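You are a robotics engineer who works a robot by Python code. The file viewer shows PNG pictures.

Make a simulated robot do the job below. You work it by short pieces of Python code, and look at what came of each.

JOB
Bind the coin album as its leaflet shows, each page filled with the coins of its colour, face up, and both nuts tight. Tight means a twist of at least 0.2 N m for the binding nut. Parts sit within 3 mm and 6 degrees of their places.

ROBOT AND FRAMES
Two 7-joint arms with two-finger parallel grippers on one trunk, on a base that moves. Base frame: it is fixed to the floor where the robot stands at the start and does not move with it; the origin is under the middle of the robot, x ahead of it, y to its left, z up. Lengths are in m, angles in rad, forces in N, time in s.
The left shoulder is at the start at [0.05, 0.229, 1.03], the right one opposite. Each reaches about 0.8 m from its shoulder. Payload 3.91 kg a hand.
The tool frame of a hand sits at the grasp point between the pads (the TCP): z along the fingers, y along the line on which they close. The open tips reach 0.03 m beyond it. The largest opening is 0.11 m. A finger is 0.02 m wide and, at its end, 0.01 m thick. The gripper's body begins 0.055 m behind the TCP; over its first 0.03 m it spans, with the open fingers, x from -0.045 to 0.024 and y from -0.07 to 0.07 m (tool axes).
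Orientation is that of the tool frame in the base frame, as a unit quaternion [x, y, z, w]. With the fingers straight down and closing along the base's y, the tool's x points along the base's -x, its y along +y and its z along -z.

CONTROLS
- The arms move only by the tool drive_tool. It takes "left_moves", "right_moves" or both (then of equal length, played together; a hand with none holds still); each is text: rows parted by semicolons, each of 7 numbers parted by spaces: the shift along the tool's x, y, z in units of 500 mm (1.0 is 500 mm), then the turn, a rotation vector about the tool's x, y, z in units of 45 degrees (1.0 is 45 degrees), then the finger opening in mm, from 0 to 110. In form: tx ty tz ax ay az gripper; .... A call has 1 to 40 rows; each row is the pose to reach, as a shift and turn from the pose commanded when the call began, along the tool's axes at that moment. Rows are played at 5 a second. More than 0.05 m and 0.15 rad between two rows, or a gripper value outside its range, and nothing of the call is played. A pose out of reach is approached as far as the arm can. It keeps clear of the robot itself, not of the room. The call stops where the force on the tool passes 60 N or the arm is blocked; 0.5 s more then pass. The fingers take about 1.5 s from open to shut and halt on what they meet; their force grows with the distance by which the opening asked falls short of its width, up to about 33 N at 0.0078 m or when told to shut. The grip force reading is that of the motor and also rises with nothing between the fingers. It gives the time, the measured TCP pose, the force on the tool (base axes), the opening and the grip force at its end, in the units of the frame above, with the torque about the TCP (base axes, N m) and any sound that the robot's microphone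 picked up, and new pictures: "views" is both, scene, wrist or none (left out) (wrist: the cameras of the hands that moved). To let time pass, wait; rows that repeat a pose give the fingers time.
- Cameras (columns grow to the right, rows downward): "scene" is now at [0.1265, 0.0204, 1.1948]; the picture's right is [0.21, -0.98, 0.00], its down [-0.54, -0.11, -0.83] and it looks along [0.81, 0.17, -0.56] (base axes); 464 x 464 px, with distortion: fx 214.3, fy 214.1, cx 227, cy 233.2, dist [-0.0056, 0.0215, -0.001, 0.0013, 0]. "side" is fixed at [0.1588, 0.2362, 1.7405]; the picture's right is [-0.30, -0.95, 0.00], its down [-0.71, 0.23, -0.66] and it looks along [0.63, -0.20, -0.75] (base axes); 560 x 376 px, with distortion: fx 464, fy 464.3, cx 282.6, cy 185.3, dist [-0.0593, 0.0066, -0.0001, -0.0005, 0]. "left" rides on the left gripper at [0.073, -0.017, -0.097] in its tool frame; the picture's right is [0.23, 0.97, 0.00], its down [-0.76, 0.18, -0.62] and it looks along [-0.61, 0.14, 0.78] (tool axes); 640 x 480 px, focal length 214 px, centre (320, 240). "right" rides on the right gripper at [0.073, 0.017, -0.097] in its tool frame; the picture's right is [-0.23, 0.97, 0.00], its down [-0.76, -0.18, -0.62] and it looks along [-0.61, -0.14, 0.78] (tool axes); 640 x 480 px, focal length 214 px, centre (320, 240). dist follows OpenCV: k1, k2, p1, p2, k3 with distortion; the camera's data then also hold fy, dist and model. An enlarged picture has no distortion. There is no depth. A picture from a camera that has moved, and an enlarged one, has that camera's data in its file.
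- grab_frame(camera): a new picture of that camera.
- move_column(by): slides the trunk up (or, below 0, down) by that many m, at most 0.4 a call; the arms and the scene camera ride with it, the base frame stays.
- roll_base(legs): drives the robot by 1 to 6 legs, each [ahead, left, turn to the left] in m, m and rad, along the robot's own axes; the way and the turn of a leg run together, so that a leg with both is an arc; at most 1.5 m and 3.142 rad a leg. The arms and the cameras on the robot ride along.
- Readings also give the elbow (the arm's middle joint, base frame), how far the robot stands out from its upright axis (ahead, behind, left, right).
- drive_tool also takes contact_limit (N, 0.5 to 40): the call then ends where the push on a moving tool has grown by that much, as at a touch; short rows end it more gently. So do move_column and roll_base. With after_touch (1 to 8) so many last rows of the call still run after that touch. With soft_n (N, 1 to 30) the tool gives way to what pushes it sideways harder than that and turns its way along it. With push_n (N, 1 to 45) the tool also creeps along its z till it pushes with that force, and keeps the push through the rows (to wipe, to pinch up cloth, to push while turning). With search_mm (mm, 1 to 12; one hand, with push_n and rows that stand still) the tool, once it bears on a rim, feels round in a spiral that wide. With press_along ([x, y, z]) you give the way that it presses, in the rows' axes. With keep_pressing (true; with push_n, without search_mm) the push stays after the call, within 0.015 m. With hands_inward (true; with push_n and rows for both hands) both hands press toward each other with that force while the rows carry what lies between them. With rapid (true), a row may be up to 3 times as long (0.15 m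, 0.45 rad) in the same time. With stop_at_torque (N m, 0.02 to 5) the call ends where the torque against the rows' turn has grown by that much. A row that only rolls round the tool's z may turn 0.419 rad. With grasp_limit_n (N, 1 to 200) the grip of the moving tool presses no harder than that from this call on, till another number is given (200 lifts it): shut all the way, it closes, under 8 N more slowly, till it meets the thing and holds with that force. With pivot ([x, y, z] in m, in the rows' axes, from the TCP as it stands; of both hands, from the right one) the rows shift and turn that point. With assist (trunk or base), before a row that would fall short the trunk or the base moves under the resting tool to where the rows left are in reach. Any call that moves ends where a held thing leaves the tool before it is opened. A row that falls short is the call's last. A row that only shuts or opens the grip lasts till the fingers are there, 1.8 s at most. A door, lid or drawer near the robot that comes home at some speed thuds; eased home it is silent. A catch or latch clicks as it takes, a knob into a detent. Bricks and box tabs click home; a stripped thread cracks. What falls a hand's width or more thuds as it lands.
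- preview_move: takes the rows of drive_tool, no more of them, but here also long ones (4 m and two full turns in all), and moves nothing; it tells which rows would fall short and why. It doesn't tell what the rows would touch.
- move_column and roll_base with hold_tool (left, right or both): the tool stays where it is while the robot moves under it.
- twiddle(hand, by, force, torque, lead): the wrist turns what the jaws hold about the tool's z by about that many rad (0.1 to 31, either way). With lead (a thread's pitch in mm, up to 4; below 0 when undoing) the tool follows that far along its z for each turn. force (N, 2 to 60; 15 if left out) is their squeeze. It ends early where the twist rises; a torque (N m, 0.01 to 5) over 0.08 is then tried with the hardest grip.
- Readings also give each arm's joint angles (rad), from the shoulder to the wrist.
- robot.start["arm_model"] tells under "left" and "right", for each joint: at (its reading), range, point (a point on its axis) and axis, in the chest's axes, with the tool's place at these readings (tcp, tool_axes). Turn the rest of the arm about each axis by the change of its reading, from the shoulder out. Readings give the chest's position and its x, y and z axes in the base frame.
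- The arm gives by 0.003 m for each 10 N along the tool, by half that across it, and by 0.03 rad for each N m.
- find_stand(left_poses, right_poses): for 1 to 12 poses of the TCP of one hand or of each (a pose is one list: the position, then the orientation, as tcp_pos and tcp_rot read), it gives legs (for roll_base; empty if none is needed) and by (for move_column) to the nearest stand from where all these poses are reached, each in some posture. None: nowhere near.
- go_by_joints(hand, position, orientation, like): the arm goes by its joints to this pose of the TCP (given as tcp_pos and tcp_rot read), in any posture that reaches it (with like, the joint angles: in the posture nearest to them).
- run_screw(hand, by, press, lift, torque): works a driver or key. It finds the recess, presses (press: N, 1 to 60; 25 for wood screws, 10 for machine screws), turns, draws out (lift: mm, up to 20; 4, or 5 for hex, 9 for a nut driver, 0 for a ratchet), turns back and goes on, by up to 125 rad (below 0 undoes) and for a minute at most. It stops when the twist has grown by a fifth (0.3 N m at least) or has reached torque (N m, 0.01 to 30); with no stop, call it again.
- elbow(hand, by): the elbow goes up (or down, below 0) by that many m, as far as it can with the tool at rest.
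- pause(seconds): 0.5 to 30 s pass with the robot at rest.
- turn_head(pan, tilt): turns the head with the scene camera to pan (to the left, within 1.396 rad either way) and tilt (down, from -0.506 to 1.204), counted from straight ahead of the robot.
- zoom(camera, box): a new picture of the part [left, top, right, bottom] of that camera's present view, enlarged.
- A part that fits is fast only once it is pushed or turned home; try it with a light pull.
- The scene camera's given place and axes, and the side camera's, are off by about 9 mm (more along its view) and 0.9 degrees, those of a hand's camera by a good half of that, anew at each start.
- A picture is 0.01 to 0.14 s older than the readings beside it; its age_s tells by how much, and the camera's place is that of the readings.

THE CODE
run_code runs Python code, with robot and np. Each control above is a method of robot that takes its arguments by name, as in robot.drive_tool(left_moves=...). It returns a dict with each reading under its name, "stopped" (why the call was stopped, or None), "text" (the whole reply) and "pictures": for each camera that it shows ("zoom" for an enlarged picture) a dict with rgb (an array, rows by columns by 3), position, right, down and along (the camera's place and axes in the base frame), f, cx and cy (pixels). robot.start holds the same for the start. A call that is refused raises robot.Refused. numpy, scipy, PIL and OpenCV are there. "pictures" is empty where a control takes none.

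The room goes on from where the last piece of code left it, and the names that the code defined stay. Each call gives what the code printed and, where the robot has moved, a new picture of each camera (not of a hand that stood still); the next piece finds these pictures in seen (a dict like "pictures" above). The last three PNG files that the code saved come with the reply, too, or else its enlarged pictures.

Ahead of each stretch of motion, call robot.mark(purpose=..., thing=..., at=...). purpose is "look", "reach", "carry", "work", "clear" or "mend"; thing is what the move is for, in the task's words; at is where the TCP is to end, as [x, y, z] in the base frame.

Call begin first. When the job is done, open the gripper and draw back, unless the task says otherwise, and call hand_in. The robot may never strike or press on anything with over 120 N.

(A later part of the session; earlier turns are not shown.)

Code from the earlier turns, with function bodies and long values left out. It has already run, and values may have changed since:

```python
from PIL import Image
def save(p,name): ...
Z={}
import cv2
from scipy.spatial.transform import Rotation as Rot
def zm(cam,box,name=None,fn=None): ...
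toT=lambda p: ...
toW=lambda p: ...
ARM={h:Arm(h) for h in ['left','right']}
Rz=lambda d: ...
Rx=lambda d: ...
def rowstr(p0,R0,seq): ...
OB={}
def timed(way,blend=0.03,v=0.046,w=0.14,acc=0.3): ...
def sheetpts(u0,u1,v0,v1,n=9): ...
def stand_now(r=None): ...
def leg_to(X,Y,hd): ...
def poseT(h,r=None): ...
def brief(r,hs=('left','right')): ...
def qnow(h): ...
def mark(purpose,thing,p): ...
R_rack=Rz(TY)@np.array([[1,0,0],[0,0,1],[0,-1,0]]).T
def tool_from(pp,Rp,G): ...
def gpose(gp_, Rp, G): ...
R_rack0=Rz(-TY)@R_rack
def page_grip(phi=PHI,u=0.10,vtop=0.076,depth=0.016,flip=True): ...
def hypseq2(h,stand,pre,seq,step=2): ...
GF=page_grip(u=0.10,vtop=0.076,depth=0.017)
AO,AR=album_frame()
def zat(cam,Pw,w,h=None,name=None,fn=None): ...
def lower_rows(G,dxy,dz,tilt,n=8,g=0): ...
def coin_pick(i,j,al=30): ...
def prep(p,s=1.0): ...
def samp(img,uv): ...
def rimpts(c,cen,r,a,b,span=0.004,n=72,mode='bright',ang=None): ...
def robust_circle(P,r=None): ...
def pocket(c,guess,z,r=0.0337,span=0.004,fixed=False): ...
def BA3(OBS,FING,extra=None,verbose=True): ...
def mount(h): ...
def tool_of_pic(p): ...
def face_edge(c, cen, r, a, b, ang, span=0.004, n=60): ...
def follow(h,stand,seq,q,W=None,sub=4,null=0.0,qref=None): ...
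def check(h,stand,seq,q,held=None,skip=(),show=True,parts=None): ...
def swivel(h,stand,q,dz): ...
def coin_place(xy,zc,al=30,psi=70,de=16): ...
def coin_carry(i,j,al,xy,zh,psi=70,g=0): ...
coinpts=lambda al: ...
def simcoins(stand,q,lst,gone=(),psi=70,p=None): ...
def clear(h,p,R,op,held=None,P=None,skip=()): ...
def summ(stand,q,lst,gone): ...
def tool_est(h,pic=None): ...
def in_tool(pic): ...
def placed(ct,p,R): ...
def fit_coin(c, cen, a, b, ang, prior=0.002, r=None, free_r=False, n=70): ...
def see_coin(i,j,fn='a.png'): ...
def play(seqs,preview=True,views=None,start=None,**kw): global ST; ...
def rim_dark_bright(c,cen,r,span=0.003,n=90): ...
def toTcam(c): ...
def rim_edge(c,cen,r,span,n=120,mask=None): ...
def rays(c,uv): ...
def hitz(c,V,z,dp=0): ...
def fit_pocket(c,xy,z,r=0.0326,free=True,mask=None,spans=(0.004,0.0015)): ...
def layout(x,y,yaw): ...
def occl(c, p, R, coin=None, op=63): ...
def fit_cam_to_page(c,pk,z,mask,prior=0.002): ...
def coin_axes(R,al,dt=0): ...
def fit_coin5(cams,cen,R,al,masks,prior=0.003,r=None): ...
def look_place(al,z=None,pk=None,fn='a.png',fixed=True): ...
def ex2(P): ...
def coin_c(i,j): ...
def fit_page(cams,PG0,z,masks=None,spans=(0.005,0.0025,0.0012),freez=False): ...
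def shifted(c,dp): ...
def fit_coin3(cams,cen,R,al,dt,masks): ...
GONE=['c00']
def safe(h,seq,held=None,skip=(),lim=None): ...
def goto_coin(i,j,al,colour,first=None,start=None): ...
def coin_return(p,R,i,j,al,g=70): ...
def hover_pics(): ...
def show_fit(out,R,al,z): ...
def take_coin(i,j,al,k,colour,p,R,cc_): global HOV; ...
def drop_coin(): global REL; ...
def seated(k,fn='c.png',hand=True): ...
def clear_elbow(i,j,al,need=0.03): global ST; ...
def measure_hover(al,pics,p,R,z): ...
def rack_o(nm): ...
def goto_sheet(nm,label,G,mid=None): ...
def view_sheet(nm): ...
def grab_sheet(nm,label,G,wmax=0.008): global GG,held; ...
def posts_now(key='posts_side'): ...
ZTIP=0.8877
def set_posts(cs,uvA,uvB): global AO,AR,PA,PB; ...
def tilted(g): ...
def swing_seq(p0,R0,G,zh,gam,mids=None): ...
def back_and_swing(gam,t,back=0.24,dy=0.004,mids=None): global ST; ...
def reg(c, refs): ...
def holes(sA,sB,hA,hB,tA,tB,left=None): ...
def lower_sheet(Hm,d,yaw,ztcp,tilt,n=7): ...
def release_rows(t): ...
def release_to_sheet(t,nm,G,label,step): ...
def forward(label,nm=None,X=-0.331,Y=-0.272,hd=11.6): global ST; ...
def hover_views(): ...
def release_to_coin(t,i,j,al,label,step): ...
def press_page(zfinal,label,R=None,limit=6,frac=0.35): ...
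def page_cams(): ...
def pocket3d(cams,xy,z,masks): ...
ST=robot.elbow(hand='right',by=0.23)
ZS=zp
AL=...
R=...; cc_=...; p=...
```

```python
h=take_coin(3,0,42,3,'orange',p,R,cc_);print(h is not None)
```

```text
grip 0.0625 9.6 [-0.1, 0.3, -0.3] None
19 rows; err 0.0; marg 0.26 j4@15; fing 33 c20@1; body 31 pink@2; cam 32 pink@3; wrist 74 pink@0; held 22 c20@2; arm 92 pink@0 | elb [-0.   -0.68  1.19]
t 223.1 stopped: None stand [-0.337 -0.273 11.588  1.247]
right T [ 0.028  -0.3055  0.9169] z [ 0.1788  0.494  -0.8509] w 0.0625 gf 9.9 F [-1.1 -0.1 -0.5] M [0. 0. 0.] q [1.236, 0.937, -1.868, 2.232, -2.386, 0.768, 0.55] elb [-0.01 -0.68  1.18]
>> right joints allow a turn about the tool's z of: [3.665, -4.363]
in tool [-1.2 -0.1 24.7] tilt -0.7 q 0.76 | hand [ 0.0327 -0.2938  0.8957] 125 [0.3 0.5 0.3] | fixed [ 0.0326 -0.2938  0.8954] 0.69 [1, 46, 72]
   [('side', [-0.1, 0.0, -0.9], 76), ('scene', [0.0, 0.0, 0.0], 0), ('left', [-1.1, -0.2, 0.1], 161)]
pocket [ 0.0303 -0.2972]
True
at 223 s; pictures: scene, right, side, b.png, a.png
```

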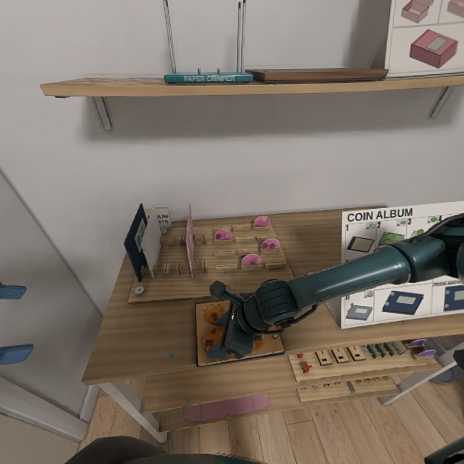

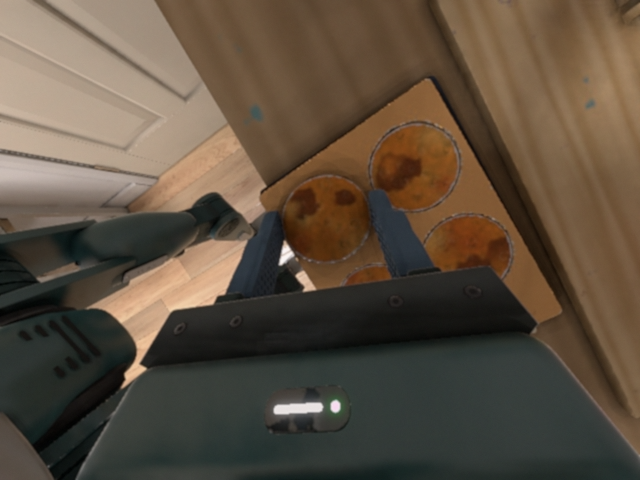

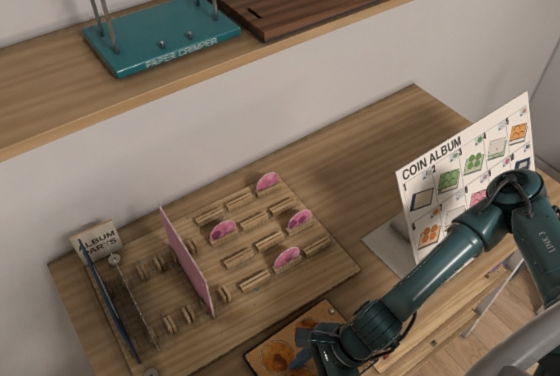

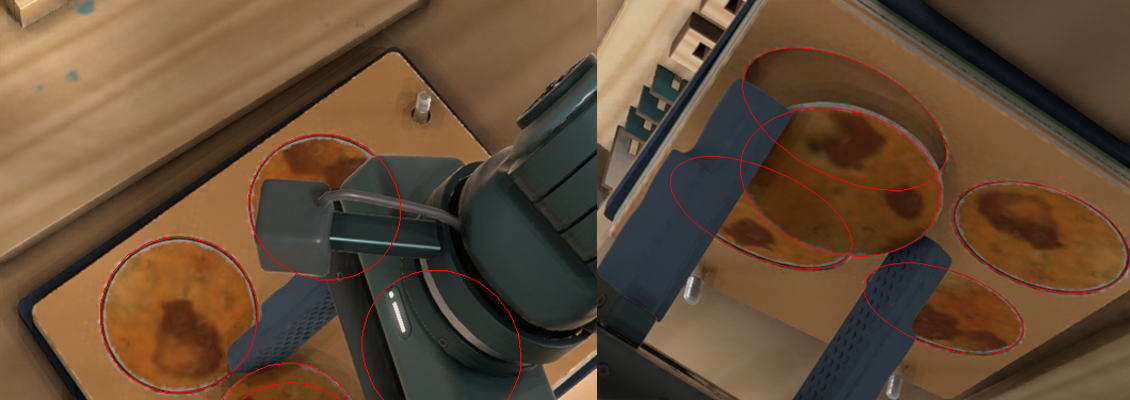

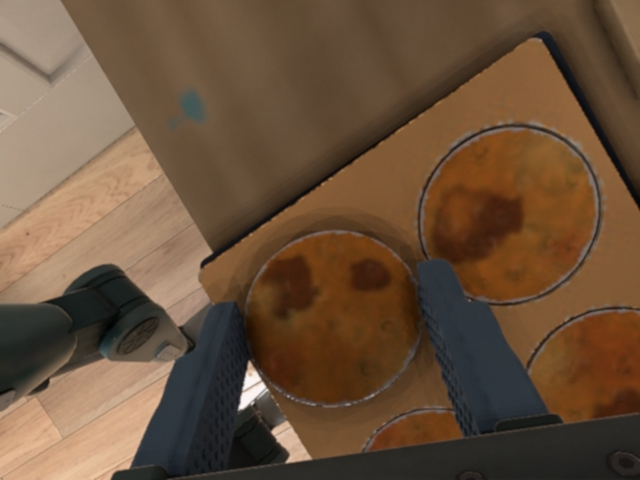

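```python
ok=drop_coin();print(ok)
```

```text
move [ -1.9  -2.1 -11.9]
F [-0.2, -0.7, 0.9] None 0.0695
seat 3 offset mm [-0.1 -0.6 -0.4] q 0.64 [18, 56]
True
at 225 s; pictures: scene, right, side, c.png
```

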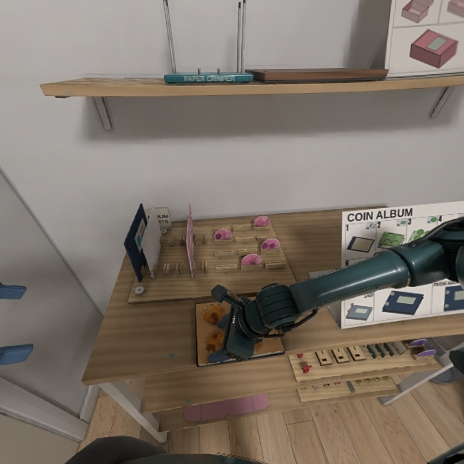

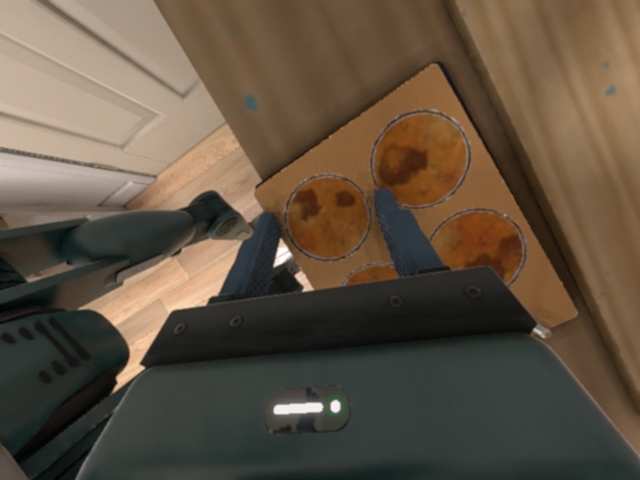

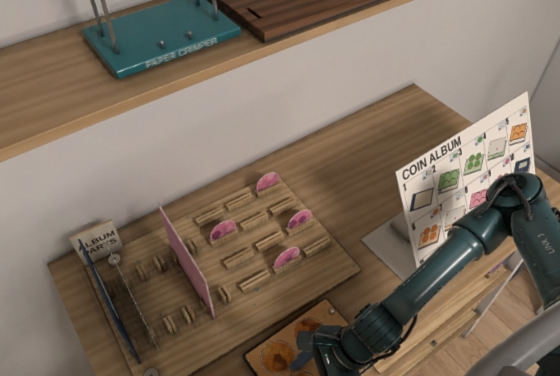

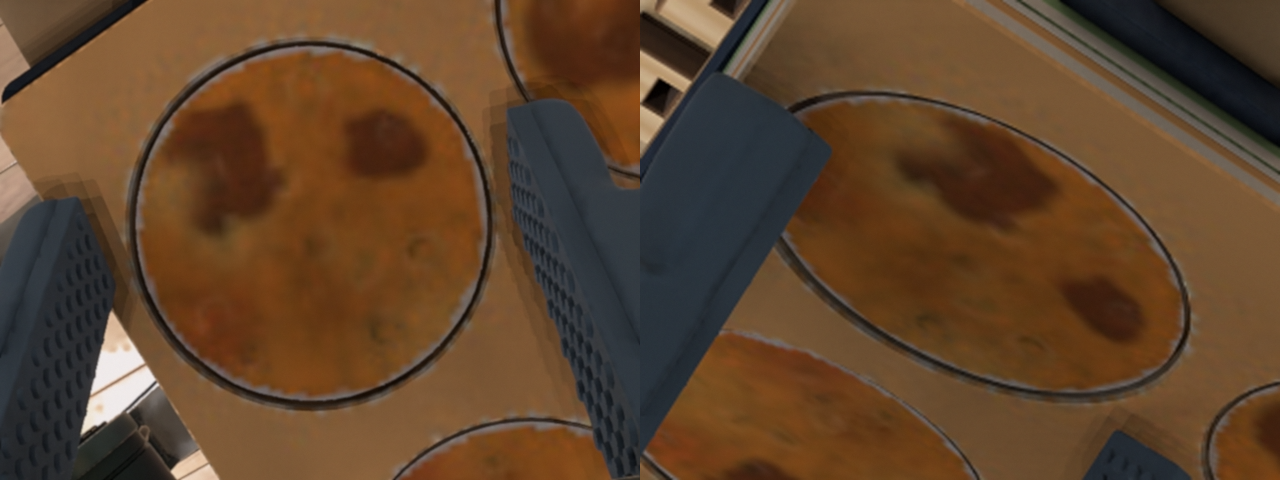

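```python
a=ARM['right'];q=qnow('right');pp,RR_,P,A_=a.fk(q);print(np.round(P,3),pp,RR_.T@(P[5]-pp),RR_.T@(P[6]-pp),RR_.T@(P[4]-pp));print(a.lim)
s=stand_now();print(s)
```

```text
[[ 0.05  -0.165  0.   ]
 [ 0.05  -0.229  0.   ]
 [ 0.101 -0.304 -0.02 ]
 [ 0.233 -0.468 -0.076]
 [ 0.265 -0.384 -0.116]
 [ 0.297 -0.193 -0.18 ]
 [ 0.312 -0.168 -0.227]] [ 0.3492 -0.1077 -0.3416] [ 0.0001  0.     -0.19  ] [ 0.0001  0.     -0.135 ] [-0.1186  0.0728 -0.3389]
[[-1.1519  2.9671]
 [-0.4014  2.5656]
 [-2.5656  2.5656]
 [ 0.0349  2.5133]
 [-2.8623  2.8623]
 [-2.0071  2.0071]
 [-3.002   3.002 ]]
(np.float64(-0.33653479393340413), np.float64(-0.2725676676442148), np.float64(11.587825215552627), np.float64(1.2473999999999998))
at 225 s; pictures: none, as the robot has not moved
```

```python
def swd(stand,p,R,h='right'):
    S=np.array([stand[0],stand[1],stand[3]])+Rz(stand[2])@np.array([0.05,-0.229 if h=='right' else 0.229,0]);return np.linalg.norm(p-R[:,2]*0.19-S)
s=stand_now()
for al in (40,42): print('coin30',al,round(swd(s,*coin_pick(3,0,al)),4))
for nm in ('pink','i2','cover'):
    e=0.005 if nm=='cover' else 0
    for u,phi in ((0.10,35),(0.172+e,35),(0.172+e,40),(0.172+e,45)):
        G=page_grip(phi=phi,u=u,vtop=0.076+e,depth=0.0145);gp,Rp=tool_from(rack_o(nm),R_rack,G)
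        print(nm,u,phi,[ (st_[:3],round(swd(st_,gp,Rp),3)) for st_ in [(-0.336,-0.272,11.6,1.25),(-0.336,-0.272,25,1.25),(-0.336,-0.26,35,1.25),(-0.336,-0.25,45,1.25)]])
```

```text
coin30 40 0.6119
coin30 42 0.6083
pink 0.1 35 [((-0.336, -0.272, 11.6), np.float64(0.536)), ((-0.336, -0.272, 25), np.float64(0.481)), ((-0.336, -0.26, 35), np.float64(0.437)), ((-0.336, -0.25, 45), np.float64(0.398))]
pink 0.172 35 [((-0.336, -0.272, 11.6), np.float64(0.599)), ((-0.336, -0.272, 25), np.float64(0.545)), ((-0.336, -0.26, 35), np.float64(0.502)), ((-0.336, -0.25, 45), np.float64(0.465))]
pink 0.172 40 [((-0.336, -0.272, 11.6), np.float64(0.586)), ((-0.336, -0.272, 25), np.float64(0.533)), ((-0.336, -0.26, 35), np.float64(0.49)), ((-0.336, -0.25, 45), np.float64(0.452))]
pink 0.172 45 [((-0.336, -0.272, 11.6), np.float64(0.576)), ((-0.336, -0.272, 25), np.float64(0.522)), ((-0.336, -0.26, 35), np.float64(0.479)), ((-0.336, -0.25, 45), np.float64(0.442))]
i2 0.1 35 [((-0.336, -0.272, 11.6), np.float64(0.605)), ((-0.336, -0.272, 25), np.float64(0.551)), ((-0.336, -0.26, 35), np.float64(0.503)), ((-0.336, -0.25, 45), np.float64(0.458))]
i2 0.172 35 [((-0.336, -0.272, 11.6), np.float64(0.661)), ((-0.336, -0.272, 25), np.float64(0.607)), ((-0.336, -0.26, 35), np.float64(0.56)), ((-0.336, -0.25, 45), np.float64(0.517))]
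i2 0.172 40 [((-0.336, -0.272, 11.6), np.float64(0.65)), ((-0.336, -0.272, 25), np.float64(0.596)), ((-0.336, -0.26, 35), np.float64(0.549)), ((-0.336, -0.25, 45), np.float64(0.506))]
i2 0.172 45 [((-0.336, -0.272, 11.6), np.float64(0.641)), ((-0.336, -0.272, 25), np.float64(0.587)), ((-0.336, -0.26, 35), np.float64(0.54)), ((-0.336, -0.25, 45), np.float64(0.496))]
cover 0.1 35 [((-0.336, -0.272, 11.6), np.float64(0.63)), ((-0.336, -0.272, 25), np.float64(0.577)), ((-0.336, -0.26, 35), np.float64(0.528)), ((-0.336, -0.25, 45), np.float64(0.482))]
cover 0.177 35 [((-0.336, -0.272, 11.6), np.float64(0.688)), ((-0.336, -0.272, 25), np.float64(0.634)), ((-0.336, -0.26, 35), np.float64(0.587)), ((-0.336, -0.25, 45), np.float64(0.542))]
cover 0.177 40 [((-0.336, -0.272, 11.6), np.float64(0.678)), ((-0.336, -0.272, 25), np.float64(0.624)), ((-0.336, -0.26, 35), np.float64(0.576)), ((-0.336, -0.25, 45), np.float64(0.531))]
cover 0.177 45 [((-0.336, -0.272, 11.6), np.float64(0.668)), ((-0.336, -0.272, 25), np.float64(0.614)), ((-0.336, -0.26, 35), np.float64(0.567)), ((-0.336, -0.25, 45), np.float64(0.522))]
at 225 s; pictures: none, as the robot has not moved
```

```python
GC=page_grip(phi=35,u=0.172,vtop=0.076,depth=0.0145)
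OB['posts']=(np.r_[AO[:2],0.875],(0.004,0.049,0.0127),AR)
OB['album']=(np.r_[(AO+AR[:,0]*0.086)[:2],(0.857+ZS)/2],(0.104,0.082,(ZS-0.857)/2),AR)
def simpick(nm,G,S1,back,gam=5,t=0.0012,mids=None,dy=0.0,dh=0):
    s0=stand_now();p,R=tool_est('right');gp,Rp=tool_from(rack_o(nm),R_rack,G);pre=gp-Rp[:,2]*0.05
    # pose before the base move that becomes pre after it
    M=Rz(s0[2]-S1[2]);pre0=np.array([s0[0],s0[1],0])+M@(pre-[S1[0],S1[1],0]);R0=M@Rp
    rv=Rot.from_matrix(R0@R.T).as_rotvec();Ri=lambda s:Rot.from_rotvec(rv*s).as_matrix()@R
    way=[(p,R,69.5),(p+[0.01,0,0.05],R,69.5),(np.array([0.17,(p[1]+pre0[1])/2,1.05]),Ri(0.7),26),(pre0,R0,26)]
    seq=timed(way,blend=0.03);print('pre0',np.round(pre0,3))
    q=check('right',s0,seq[2:],qnow('right'),skip=GONE)
    q=check('right',S1,timed([(pre,Rp,26),(gp,Rp,26),(gp+[0,0,0.05],Rp,26)]),q,skip=GONE+[nm])
    e=0.005 if nm=='cover' else 0;hd=(sheetpts(-0.012-e,0.185+e,-0.076-e,0.076+e)-G[0])@G[1]
    B2=(S1[0]-back,S1[1]+dy,S1[2],S1[3]);p0=gp+[-back,dy,0.05]
    sq=swing_seq(p0,Rp,G,ZTIP+0.007+t/2,gam,mids or [((0.12,(p0[1]-0.26)/2,1.05),60,10),((0.055,-0.26,0.995),90,50)])
    q=check('right',B2,sq,q,held=hd,skip=GONE+[nm]);print(np.round(q,2))
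    pl,Rl=sq[-1][:2];low=[(pl-[0,0,0.018],Rl,0),(pl-[0,0,0.018]+Rl[:,0]*0.04,Rl,0)]
    print(hypseq2('right',B2,[(p0,Rp)],sq+low,step=1));return sq
for hd_,back in ((30,0.24),(30,0.28),(33,0.28),(33,0.31)):
    print('--',hd_,back);sq=simpick('i2',GC,(-0.336,-0.268,hd_,1.25),back)
print(toT([0,0,0]),sq[-1][1][:,0])
```

```text
-- 30 0.24
pre0 [ 0.394 -0.363  1.07 ]
16 rows; err 0.0; marg 0.22 j4@1; fing 59 album@0; body 70 pink@11; cam 120 shelf@15; wrist 69 shelf@15; arm 69 shelf@15 | elb [ 0.07 -0.52  1.23]
5 rows; err 0.0; marg 0.65 j5@1; fing 11 cover@1; body 35 cover@1; cam 111 shelf@4; wrist 56 shelf@4; arm 56 shelf@4 | elb [ 0.12 -0.36  1.24]
25 rows; err 1.4; marg 0.00 j5@24; fing 18 album@24; body 21 album@23; cam 128 album@24; wrist 73 album@24; held 10 posts@24; arm 105 album@24 | elb [-0.41 -0.55  0.96]
[-0.24  0.32 -0.04  1.69 -2.86 -0.2  -1.47]
every row is in reach
-- 30 0.28
pre0 [ 0.394 -0.363  1.07 ]
16 rows; err 0.0; marg 0.22 j4@1; fing 59 album@0; body 70 pink@11; cam 120 shelf@15; wrist 69 shelf@15; arm 69 shelf@15 | elb [ 0.07 -0.52  1.23]
5 rows; err 0.0; marg 0.65 j5@1; fing 11 cover@1; body 35 cover@1; cam 111 shelf@4; wrist 56 shelf@4; arm 56 shelf@4 | elb [ 0.12 -0.36  1.24]
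25 rows; err 0.9; marg 0.00 j5@24; fing 18 album@24; body 21 album@23; cam 128 album@24; wrist 73 album@24; held 10 posts@24; arm 105 album@24 | elb [-0.42 -0.55  0.96]
[-0.13  0.38 -0.07  1.57 -2.86 -0.2  -1.41]
every row is in reach
-- 33 0.28
pre0 [ 0.388 -0.401  1.07 ]
16 rows; err 0.0; marg 0.22 j4@1; fing 59 album@0; body 86 pink@11; cam 120 shelf@15; wrist 70 shelf@15; arm 70 shelf@15 | elb [ 0.06 -0.55  1.23]
5 rows; err 0.0; marg 0.65 j5@1; fing 11 cover@1; body 35 cover@1; cam 111 shelf@4; wrist 56 shelf@4; arm 56 shelf@4 | elb [ 0.13 -0.37  1.24]
25 rows; err 1.9; marg 0.00 j5@23; fing 18 album@24; body 21 album@23; cam 128 album@24; wrist 73 album@24; held 10 posts@24; arm 105 album@24 | elb [-0.42 -0.55  0.96]
[-0.19  0.38 -0.    1.6  -2.86 -0.21 -1.41]
every row is in reach
-- 33 0.31
pre0 [ 0.388 -0.401  1.07 ]
16 rows; err 0.0; marg 0.22 j4@1; fing 59 album@0; body 86 pink@11; cam 120 shelf@15; wrist 70 shelf@15; arm 70 shelf@15 | elb [ 0.06 -0.55  1.23]
5 rows; err 0.0; marg 0.65 j5@1; fing 11 cover@1; body 35 cover@1; cam 111 shelf@4; wrist 56 shelf@4; arm 56 shelf@4 | elb [ 0.13 -0.37  1.24]
25 rows; err 0.3; marg 0.00 j5@24; fing 18 album@24; body 21 album@23; cam 128 album@24; wrist 73 album@24; held 10 posts@24; arm 105 album@24 | elb [-0.42 -0.54  0.97]
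[-0.1   0.42 -0.03  1.51 -2.86 -0.22 -1.36]
every row is in reach
[-0.39   -0.2714 -0.0025] [-0.5735  0.8161  0.0714]
at 225 s; pictures: scene, side
```

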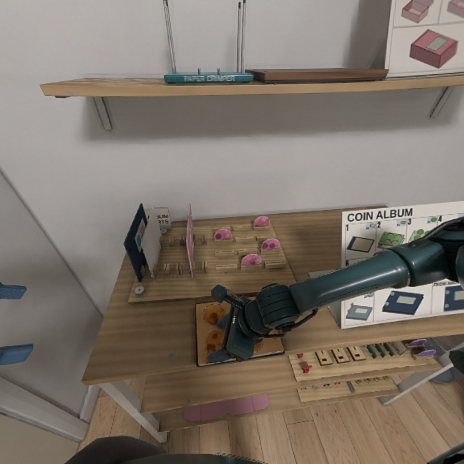

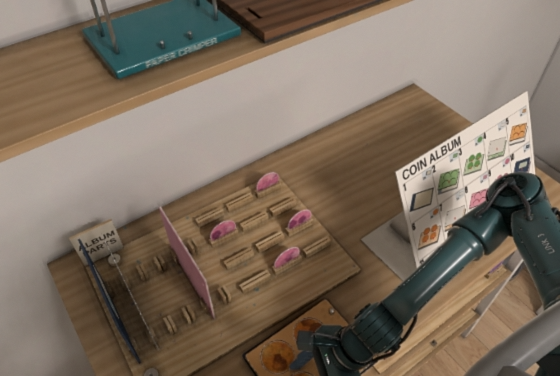

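```python
def simplace(nm,G,S1,B2,q,gam=5,t=0.0012,mids=None,show=False):
    gp,Rp=tool_from(rack_o(nm),R_rack,G);M=Rz(B2[2]-S1[2])
    p0=np.array([B2[0],B2[1],0])+M@(gp+[0,0,0.05]-[S1[0],S1[1],0]);R0=M@Rp
    e=0.005 if nm=='cover' else 0;hd=(sheetpts(-0.012-e,0.185+e,-0.076-e,0.076+e)-G[0])@G[1]
    sq=swing_seq(p0,R0,G,ZTIP+0.007+t/2,gam,mids or [((0.12,(p0[1]-0.26)/2,1.05),60,10),((0.055,-0.26,0.995),90,50)])
    pl,Rl=sq[-1][:2];low=[(pl-[0,0,0.016],Rl,0),(pl-[0,0,0.013]+Rl[:,0]*0.04,Rl,0)]
    Q=follow('right',B2,sq+low,q);lim=ARM['right'].lim;m=np.minimum(Q-lim[:,0],lim[:,1]-Q)
    print(np.round(B2,3),'end',np.round(Q[-2],2),'marg',np.round(m.min(0),2),'min|q6|',np.round(np.abs(Q[-8:,5]).min(),2))
    if show: check('right',B2,sq,q,held=hd,skip=GONE+[nm])
S1=(-0.336,-0.268,30,1.25);s0=stand_now();p,R=tool_est('right');gp,Rp=tool_from(rack_o('i2'),R_rack,GC);pre=gp-Rp[:,2]*0.05
M=Rz(s0[2]-S1[2]);pre0=np.array([s0[0],s0[1],0])+M@(pre-[S1[0],S1[1],0]);R0=M@Rp
rv=Rot.from_matrix(R0@R.T).as_rotvec();Ri=lambda s:Rot.from_rotvec(rv*s).as_matrix()@R
seq=timed([(p,R,69.5),(p+[0.01,0,0.05],R,69.5),(np.array([0.17,(p[1]+pre0[1])/2,1.05]),Ri(0.7),26),(pre0,R0,26)],blend=0.03)
q=follow('right',s0,seq,qnow('right'))[-1];q=follow('right',S1,timed([(pre,Rp,26),(gp,Rp,26),(gp+[0,0,0.05],Rp,26)]),q)[-1];print(np.round(q,2));QP=q
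for B in [(-0.576,-0.268,30),(-0.576,-0.33,30),(-0.576,-0.39,30),(-0.576,-0.268,11.6),(-0.576,-0.2,11.6),(-0.576,-0.33,11.6),(-0.576,-0.25,20)]:
    simplace('i2',GC,S1,B+(1.25,),QP)
print('old');simplace('i1',GF,(-0.336,-0.268,11.6,1.25),(-0.576,-0.268,11.6,1.25),QP,gam=3,mids=[((0.085,-0.25,1.045),70,10),((0.05,-0.33,0.995),90,50)])
```

```text
[ 1.52  0.31 -1.51  0.77 -2.18  1.26  1.1 ]
[-0.576 -0.268 30.     1.25 ] end [-0.23  0.32 -0.06  1.62 -2.86 -0.25 -1.47] marg [0.9  0.62 0.97 0.51 0.   0.75 1.42] min|q6| 0.04
[-0.576 -0.33  30.     1.25 ] end [-0.13  0.18 -0.11  1.57 -2.86 -0.2  -1.61] marg [1.01 0.48 0.96 0.56 0.   0.75 1.28] min|q6| 0.04
[-0.576 -0.39  30.     1.25 ] end [-0.01  0.14 -0.24  1.48 -2.35 -0.24 -2.15] marg [1.11 0.04 0.93 0.66 0.01 0.75 0.75] min|q6| 0.03
[-0.576 -0.268 11.6    1.25 ] end [ 0.12  0.29 -0.47  1.4  -2.86 -0.23 -1.46] marg [1.22 0.6  1.04 0.76 0.   0.75 1.43] min|q6| 0.06
[-0.576 -0.2   11.6    1.25 ] end [ 0.08  0.46 -0.46  1.44 -2.86 -0.3  -1.32] marg [1.17 0.73 1.06 0.73 0.   0.75 1.58] min|q6| 0.02
[-0.576 -0.33  11.6    1.25 ] end [ 0.17  0.12 -0.48  1.31 -2.86 -0.21 -1.59] marg [1.27 0.43 1.01 0.76 0.   0.75 1.3 ] min|q6| 0.04
[-0.576 -0.25  20.     1.25 ] end [-0.06  0.37 -0.28  1.53 -2.86 -0.25 -1.44] marg [1.06 0.67 1.01 0.63 0.   0.75 1.46] min|q6| 0.04
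old
[-0.576 -0.268 11.6    1.25 ] end [ 0.09  0.47 -0.47  1.41 -2.86 -0.3  -1.34] marg [1.18 0.43 1.04 0.72 0.   0.73 1.56] min|q6| 0.02
at 225 s; pictures: none, as the robot has not moved
```

```python
S1=(-0.336,-0.268,30,1.25);s0=stand_now();p,R=tool_est('right');gp,Rp=tool_from(rack_o('i2'),R_rack,GC);pre=gp-Rp[:,2]*0.065
M=Rz(s0[2]-S1[2]);pre0=np.array([s0[0],s0[1],0])+M@(pre-[S1[0],S1[1],0]);R0=M@Rp
rv=Rot.from_matrix(R0@R.T).as_rotvec();Ri=lambda s:Rot.from_rotvec(rv*s).as_matrix()@R
seq=timed([(p,R,69.5),(p+[0.01,0,0.05],R,69.5),(np.array([0.17,(p[1]+pre0[1])/2,1.05]),Ri(0.7),26),(pre0,R0,26)],blend=0.03)
print('lowest finger point',pre[2]+0.03*Rp[2,2]-0.0058)
if safe('right',seq[2:]):
    mark('reach','interleaf',gp);r=play({'right':seq},start={'right':(p,R)},views='none');brief(ST,['right'])
    if r is not None and not ST['stopped']:
        ST=robot.roll_base(legs=[leg_to(*S1[:3])]);brief(ST,['right','left']);view_sheet('i2')
        cs=posts_now();save(Z['posts_side'],'b.png')
```

```text
lowest finger point 1.051744882878784
15 rows; err 0.0; marg 0.22 j4@1; fing 60 album@0; body 75 pink@10; cam 108 shelf@14; wrist 61 shelf@14; arm 61 shelf@14 | elb [ 0.07 -0.53  1.24]
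t 228.4 stopped: None stand [-0.337 -0.274 11.58   1.25 ]
right T [ 0.386  -0.3611  1.0822] z [ 0.5346 -0.2045 -0.82  ] w 0.0255 gf 0.0 F [ 0.7  0.2 -0.5] M [-0.   -0.03 -0.02] q [1.531, 0.398, -1.529, 1.021, -2.192, 1.358, 1.248] elb [ 0.06 -0.53  1.24]
>> right joints allow a turn about the tool's z of: [2.094, -4.363]
t 230.0 stopped: None stand [-0.336 -0.268 29.776  1.249]
right T [ 0.3784 -0.1245  1.0826] z [ 0.5734 -0.0267 -0.8189] w 0.0255 gf 0.1 F [ 0.3 -1.2 -0.1] M [ 0.03 -0.02  0.02] q [1.531, 0.4, -1.531, 1.025, -2.194, 1.358, 1.251] elb [ 0.13 -0.39  1.24]
left T [-0.1078  0.098   1.1169] z [ 0.5142 -0.4248 -0.7451] w 0.11 gf 0.1 F [ 0.8 -0.2  0.2] M [0.   0.   0.03] q [1.773, 1.403, -1.751, 2.243, -1.216, 0.895, 2.653] elb [-0.5   0.25  1.26]
at 230 s; pictures: scene, right, left, side, a.png, b.png
```

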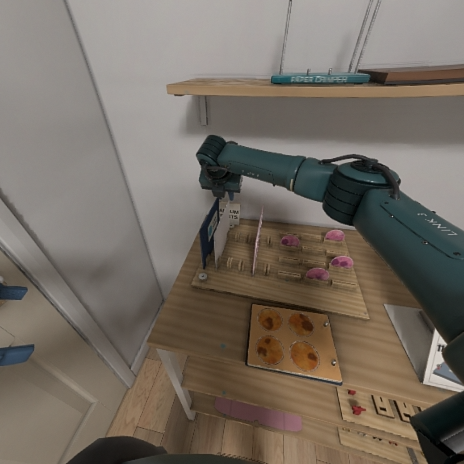

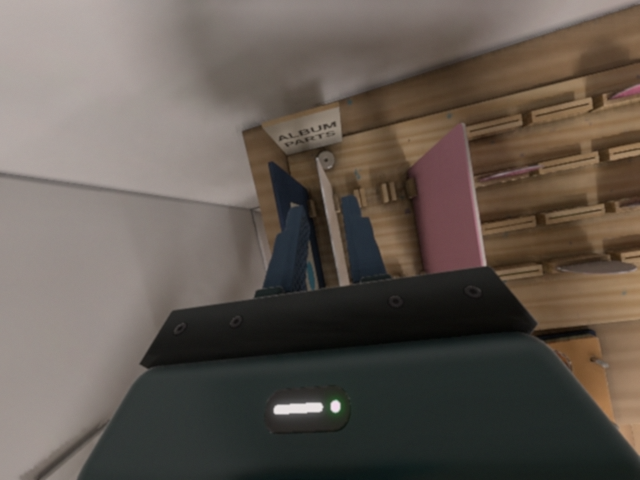

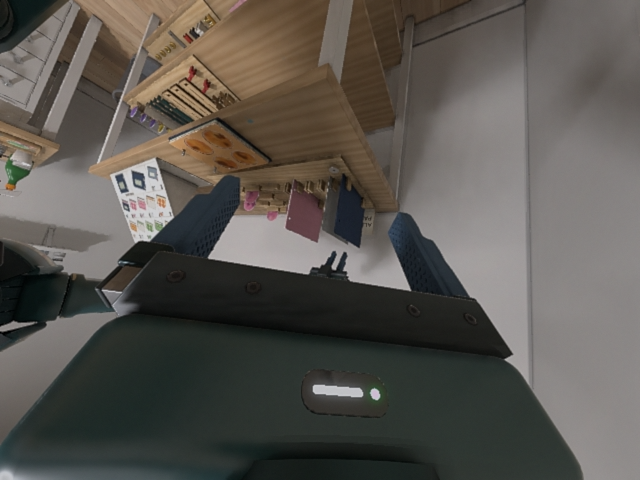

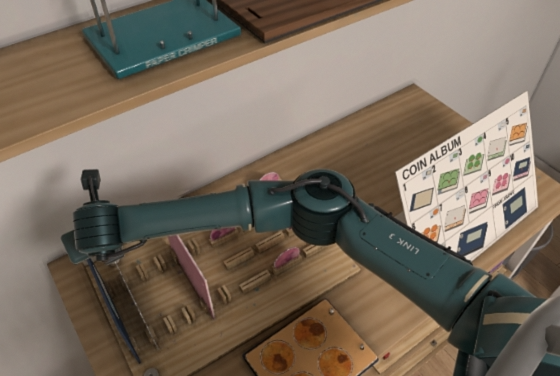

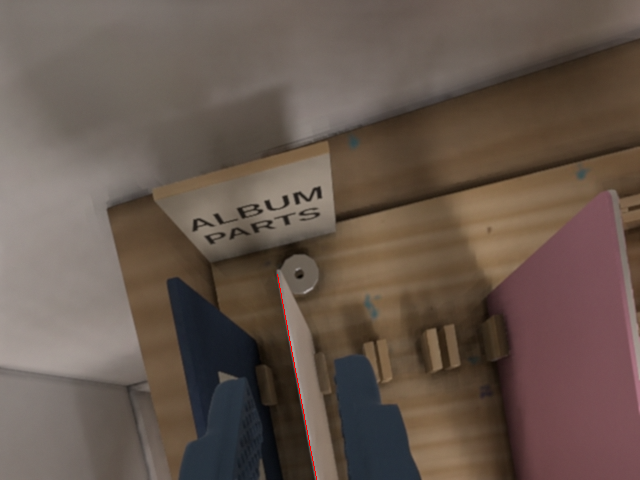

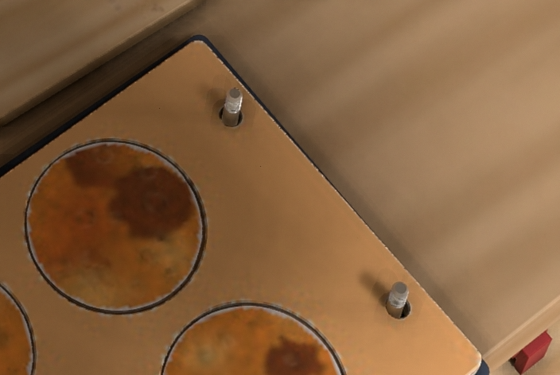

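```python
set_posts(cs,(399,288),(234,93))
pic=zm('right',[295,130,365,185],'rN2c','c.png');N2C=placed(in_tool(pic),*tool_est('right',pic))
ok=grab_sheet('i2','interleaf',GC);print(ok)
```

```text
posts [ 0.0272 -0.435   0.8877] [ 0.1169 -0.4353  0.8877] 0.08974320803218387
grip 0.0001 31.1 [0.4, 0.3, 0.1] None
t 233.2 stopped: None stand [-0.337 -0.268 29.812  1.249]
right T [ 0.4152 -0.1223  1.0779] z [ 0.5758 -0.0202 -0.8174] w 0.0001 gf 30.4 F [ 0.2  0.7 -0.8] M [ 0.02 -0.03 -0.01] q [1.525, 0.298, -1.513, 0.744, -2.168, 1.253, 1.087] elb [ 0.12 -0.35  1.24]
>> right joints allow a turn about the tool's z of: [1.92, -4.189]
True
at 233 s; pictures: scene, right, side, c.png
```

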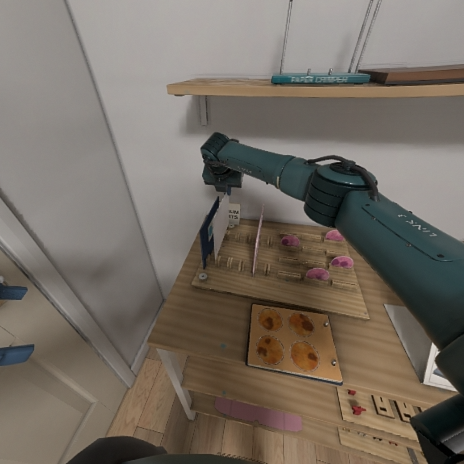

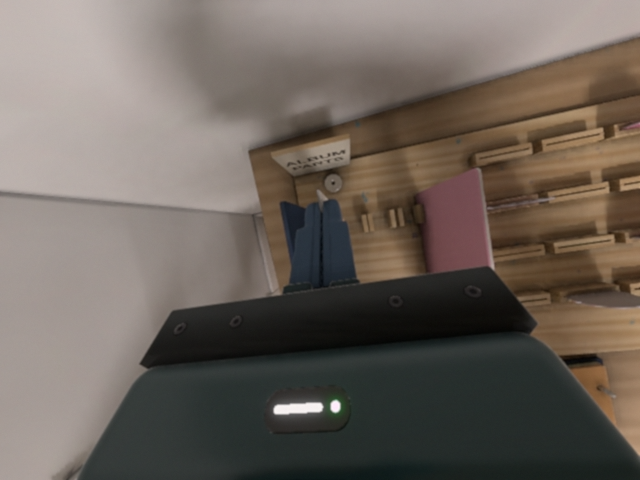

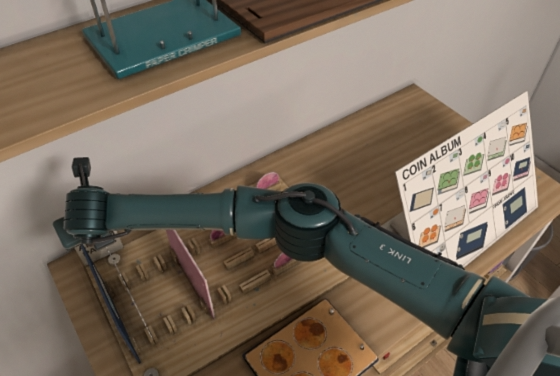

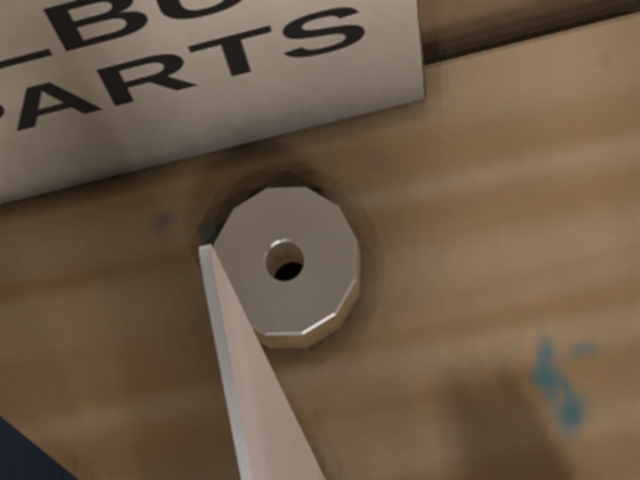

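```python
OB['posts']=(np.r_[AO[:2],0.875],(0.004,0.049,0.0127),AR)
MIDS=lambda y0:[((0.12,(y0-0.26)/2,1.05),60,10),((0.055,-0.26,0.995),90,50)]
r=back_and_swing(5,0.0012,back=0.26,dy=0.004,mids=MIDS(-0.12))
if r is not None: hover_views()
```

```text
25 rows; err 1.2; marg 0.00 j5@24; fing 18 album@24; body 21 album@23; cam 128 album@24; wrist 73 album@24; held 10 posts@24; arm 105 album@24 | elb [-0.42 -0.55  0.96]
every row is in reach
t 235.6 stopped: None stand [-0.595 -0.26  29.812  1.25 ]
t 241.4 stopped: None stand [-0.595 -0.26  29.812  1.25 ]
right T [-0.0124 -0.2811  0.9084] z [0.8183 0.5723 0.053 ] w 0.0001 gf 30.8 F [ 0.4 -0.1 -1.1] M [ 0.03 -0.   -0.02] q [-0.192, 0.377, -0.065, 1.639, -2.791, -0.206, -1.487] elb [-0.41 -0.55  0.96]
>> right joints allow a turn about the tool's z of: [5.236, -1.571]
at 241 s; pictures: scene, right, left, side, a.png, b.png, c.png
```

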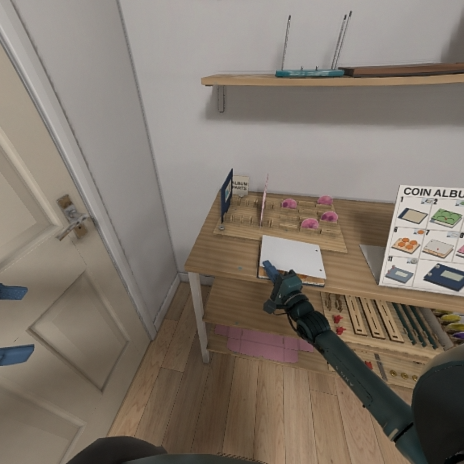

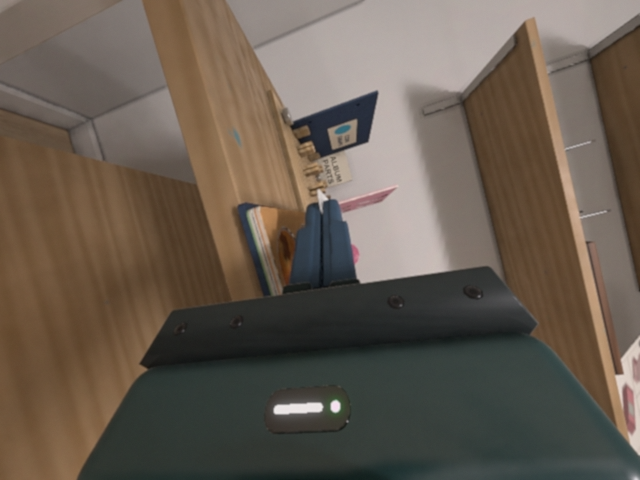

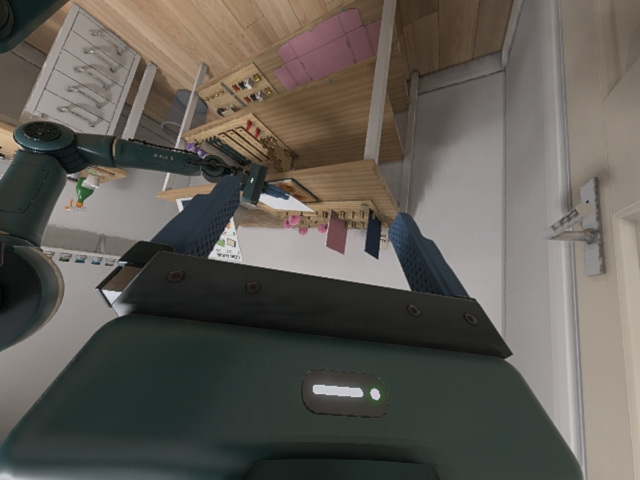

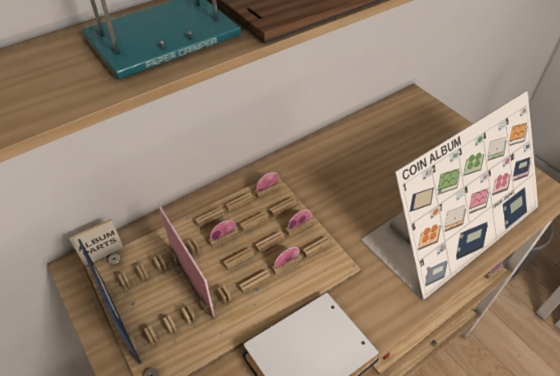

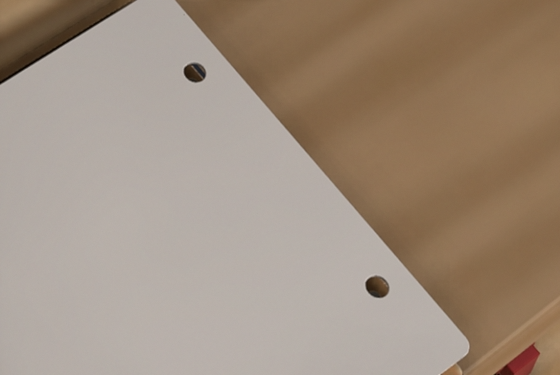

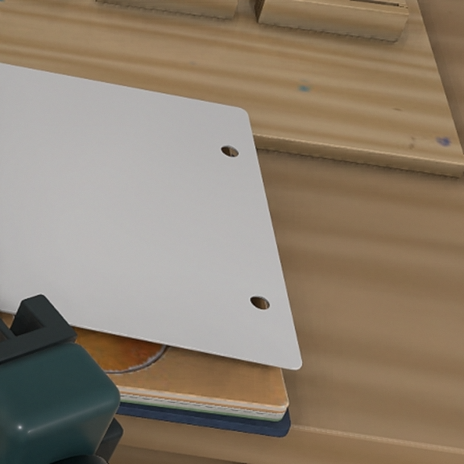

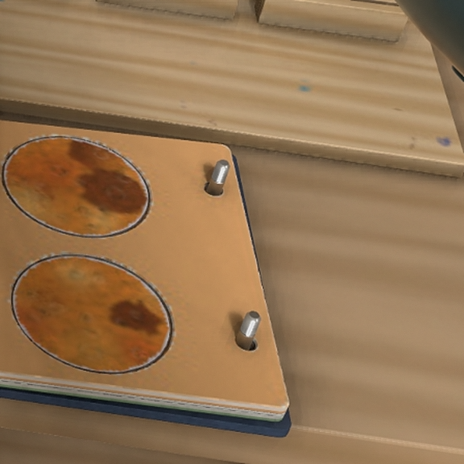

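```python
def crops(items,fn='a.png',h=20,s=7):
    ims=[]
    for key,(u,v) in items:
        im=Image.fromarray(Z[key]['rgb'] if isinstance(key,str) else key['rgb']);u0,v0=int(round(u))-h,int(round(v))-h
        c=im.crop((u0,v0,u0+2*h+1,v0+2*h+1)).resize(((2*h+1)*s,)*2,Image.BICUBIC);a=np.array(c)
        x,y=int((u-u0+0.5)*s),int((v-v0+0.5)*s);cv2.drawMarker(a,(x,y),(255,0,0),cv2.MARKER_CROSS,14,1);ims.append(a)
    Image.fromarray(np.hstack(ims)).save(fn)
import cv2
sA,sB,hA,hB,tA,tB=(377.3,286.3),(194.7,72.3),(260,302.3),(229.7,151.2),(253.5,315),(223.5,163)
crops([('H_side',sA),('H_side',sB),('H_scene',hA),('H_scene',hB)],'a.png');crops([('pre_scene',tA),('pre_scene',tB),('posts_side',(399,288)),('posts_side',(234,93))],'b.png')
Hm,d,yaw=holes(sA,sB,hA,hB,tA,tB)
```

```text
head fix [[0.5, 1.0, 0.1], [0.4, 0.7, 0.1]] axes differ 0.0004
A [ 0.027  -0.4356  0.8955] [0.1, 0.1] B [ 0.1168 -0.4359  0.8952] [0.0, 0.0] span 0.08978035414026347
offset mm [ 0.1  0.6 -7.7] yaw -0.03 model [ 0.0739 -0.4352  0.8944]
at 241 s; pictures: a.png, b.png
```

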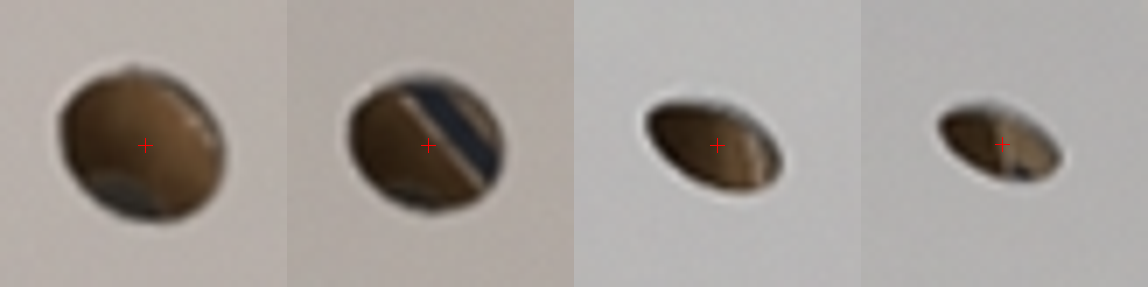

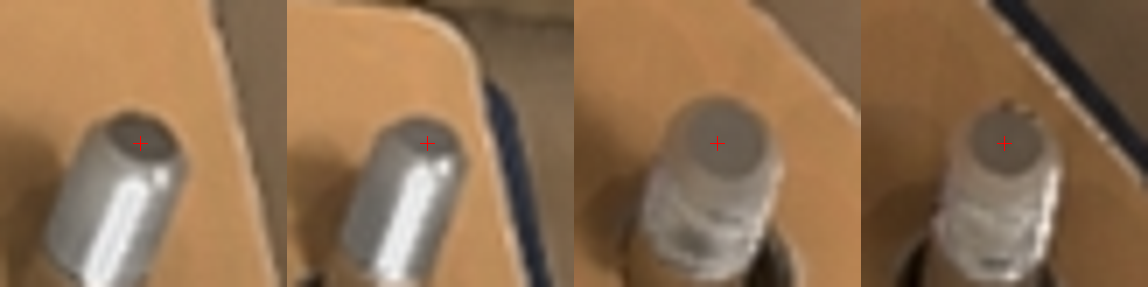

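```python
set_posts(cs,(400.2,287.2),(234,93.2))
Hm,d,yaw=holes((377,286.2),(194.6,72.2),(259.6,302.2),(229.3,150.9),(253.3,314.3),(223.5,162.3))
print(tool_est('right')[0],poseT('right')[0])
r=lower_sheet(Hm,d,yaw,ZS+0.0006+0.018,0,n=6)
zm('right',[220,160,380,300],'rr','b.png');zat('scene',toW(AO+0.07*AR[:,0]),90,fn='c.png')
```

```text
posts [ 0.0271 -0.4355  0.8877] [ 0.1169 -0.4353  0.8877] 0.08971248970514706
head fix [[0.2, 0.4, 0.0], [0.1, 0.8, -0.1]] axes differ 0.0004
A [ 0.0273 -0.4359  0.8948] [0.0, 0.0] B [ 0.117  -0.4361  0.8948] [0.0, 0.0] span 0.0897389089197763
offset mm [-0.1  0.6 -7.1] yaw 0.29 model [ 0.0739 -0.4352  0.8944]
[-0.0126 -0.2813  0.9081] [-0.0124 -0.2811  0.9084]
holes go down by 17.8 to 0.877
t 243.0 stopped: None stand [-0.596 -0.261 29.812  1.249]
right T [-0.0138 -0.2812  0.8896] z [0.8194 0.5709 0.0511] w 0.0001 gf 30.5 F [0.7 0.6 0.4] M [ 0.01 -0.    0.07] q [-0.171, 0.45, -0.171, 1.569, -2.492, -0.304, -1.721] elb [-0.4  -0.56  0.97]
>> right joints allow a turn about the tool's z of: [5.061, -1.571]
at 243 s; pictures: scene, right, side, a.png, b.png, c.png
```

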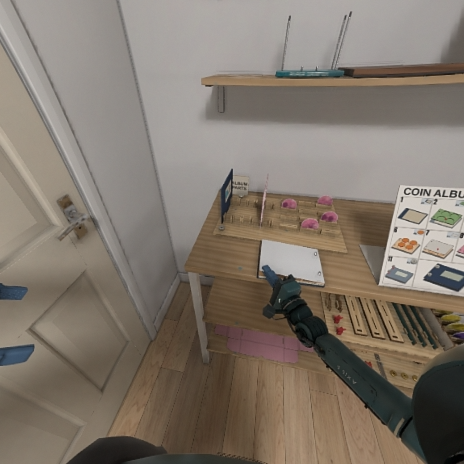

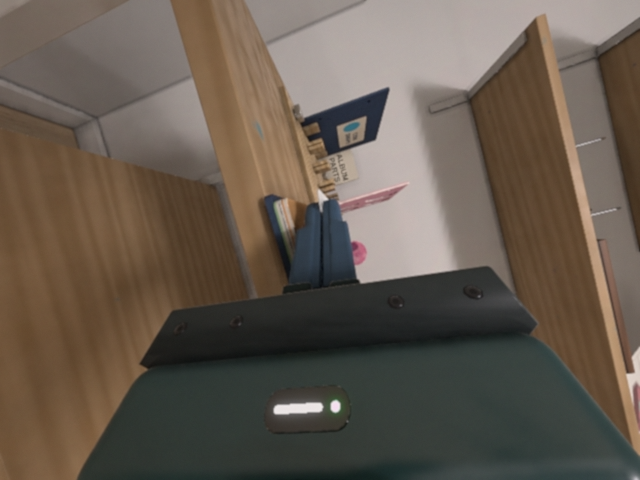

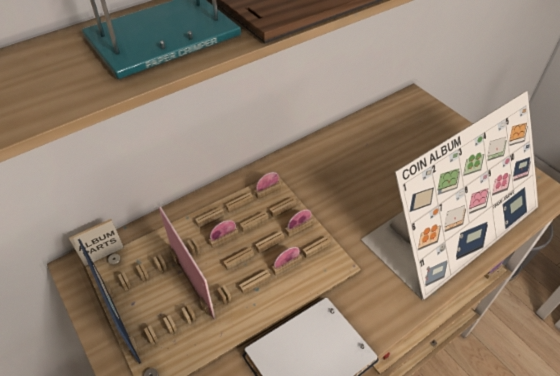

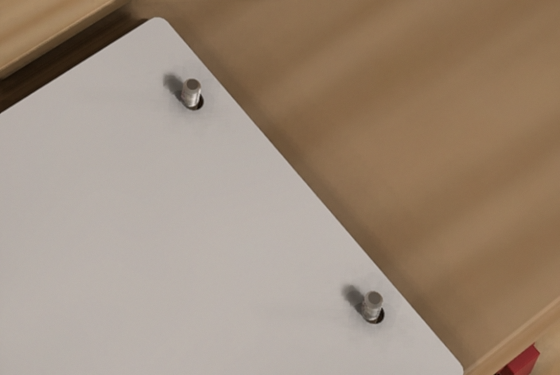

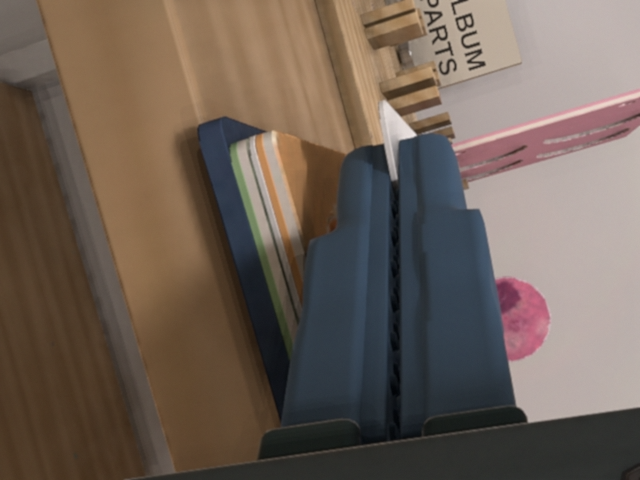

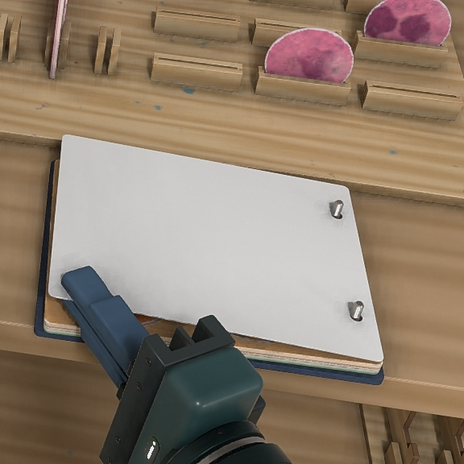

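```python
def corner_release(t,g_next,tail,label,at,lim=None):
    p,R=tool_est('right');g=t*1000+8.5;x=R[:,0]
    way=[(p,R,g),(p+x*0.02,R,g,0.35),(p+x*0.042,R,g,0.5)]+tail(p,R,g)
    seq=[(p,R,g),(p,R,g)]+timed(way,blend=0.01)
    seq=[(p_,R_,g if g_<=g+0.01 else g_next) for p_,R_,g_ in seq]
    k=next(i for i,s in enumerate(seq) if np.linalg.norm(s[0]-p)>0.04)
    if not safe('right',seq[k:],lim=lim or {'fing':0.003,'body':0.008}): return None
    mark('clear',label,at);r=play({'right':seq},start={'right':(p,R)},views='none')
    if r is not None: brief(ST,['right'])
    return r
gp,Rp=tool_from(rack_o('pink'),R_rack,GC);s0=stand_now();S1=(-0.336,-0.268,s0[2],1.25);STEP=np.array([S1[0]-s0[0],S1[1]-s0[1],0]);pre0=gp-Rp[:,2]*0.065-STEP
tail=lambda p,R,g:[(*gpose((-0.01,-0.225,0.96),Rz(90)@Rx(-55)@R_rack0,GC),g),(*gpose((0.05,-0.23,1.03),Rz(55)@Rx(-10)@R_rack0,GC),26),(pre0,Rp,26)]
r=corner_release(0.0012,26,tail,'interleaf',pre0)
if r is not None:
    zat('side',toW(AO+0.05*AR[:,0]),150,fn='a.png');zat('scene',toW(AO+0.07*AR[:,0]),90,fn='c.png')
```

```text
22 rows; err 0.0; marg 0.00 j5@14; fing 14 album@0; body 48 album@0; cam 153 album@0; wrist 98 album@0; arm 130 album@0 | elb [-0.17 -0.43  1.1 ]
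t 248.9 stopped: None stand [-0.596 -0.261 29.812  1.25 ]
right T [ 0.1134 -0.2341  1.0813] z [ 0.5742 -0.0199 -0.8185] w 0.0261 gf 0.0 F [-0.4  0.4 -0.9] M [0.03 0.02 0.  ] q [0.932, 0.475, -0.475, 1.424, -2.85, 1.698, 0.794] elb [-0.17 -0.44  1.1 ]
>> right joints allow a turn about the tool's z of: [2.094, -4.189]
at 249 s; pictures: scene, right, side, a.png, c.png
```

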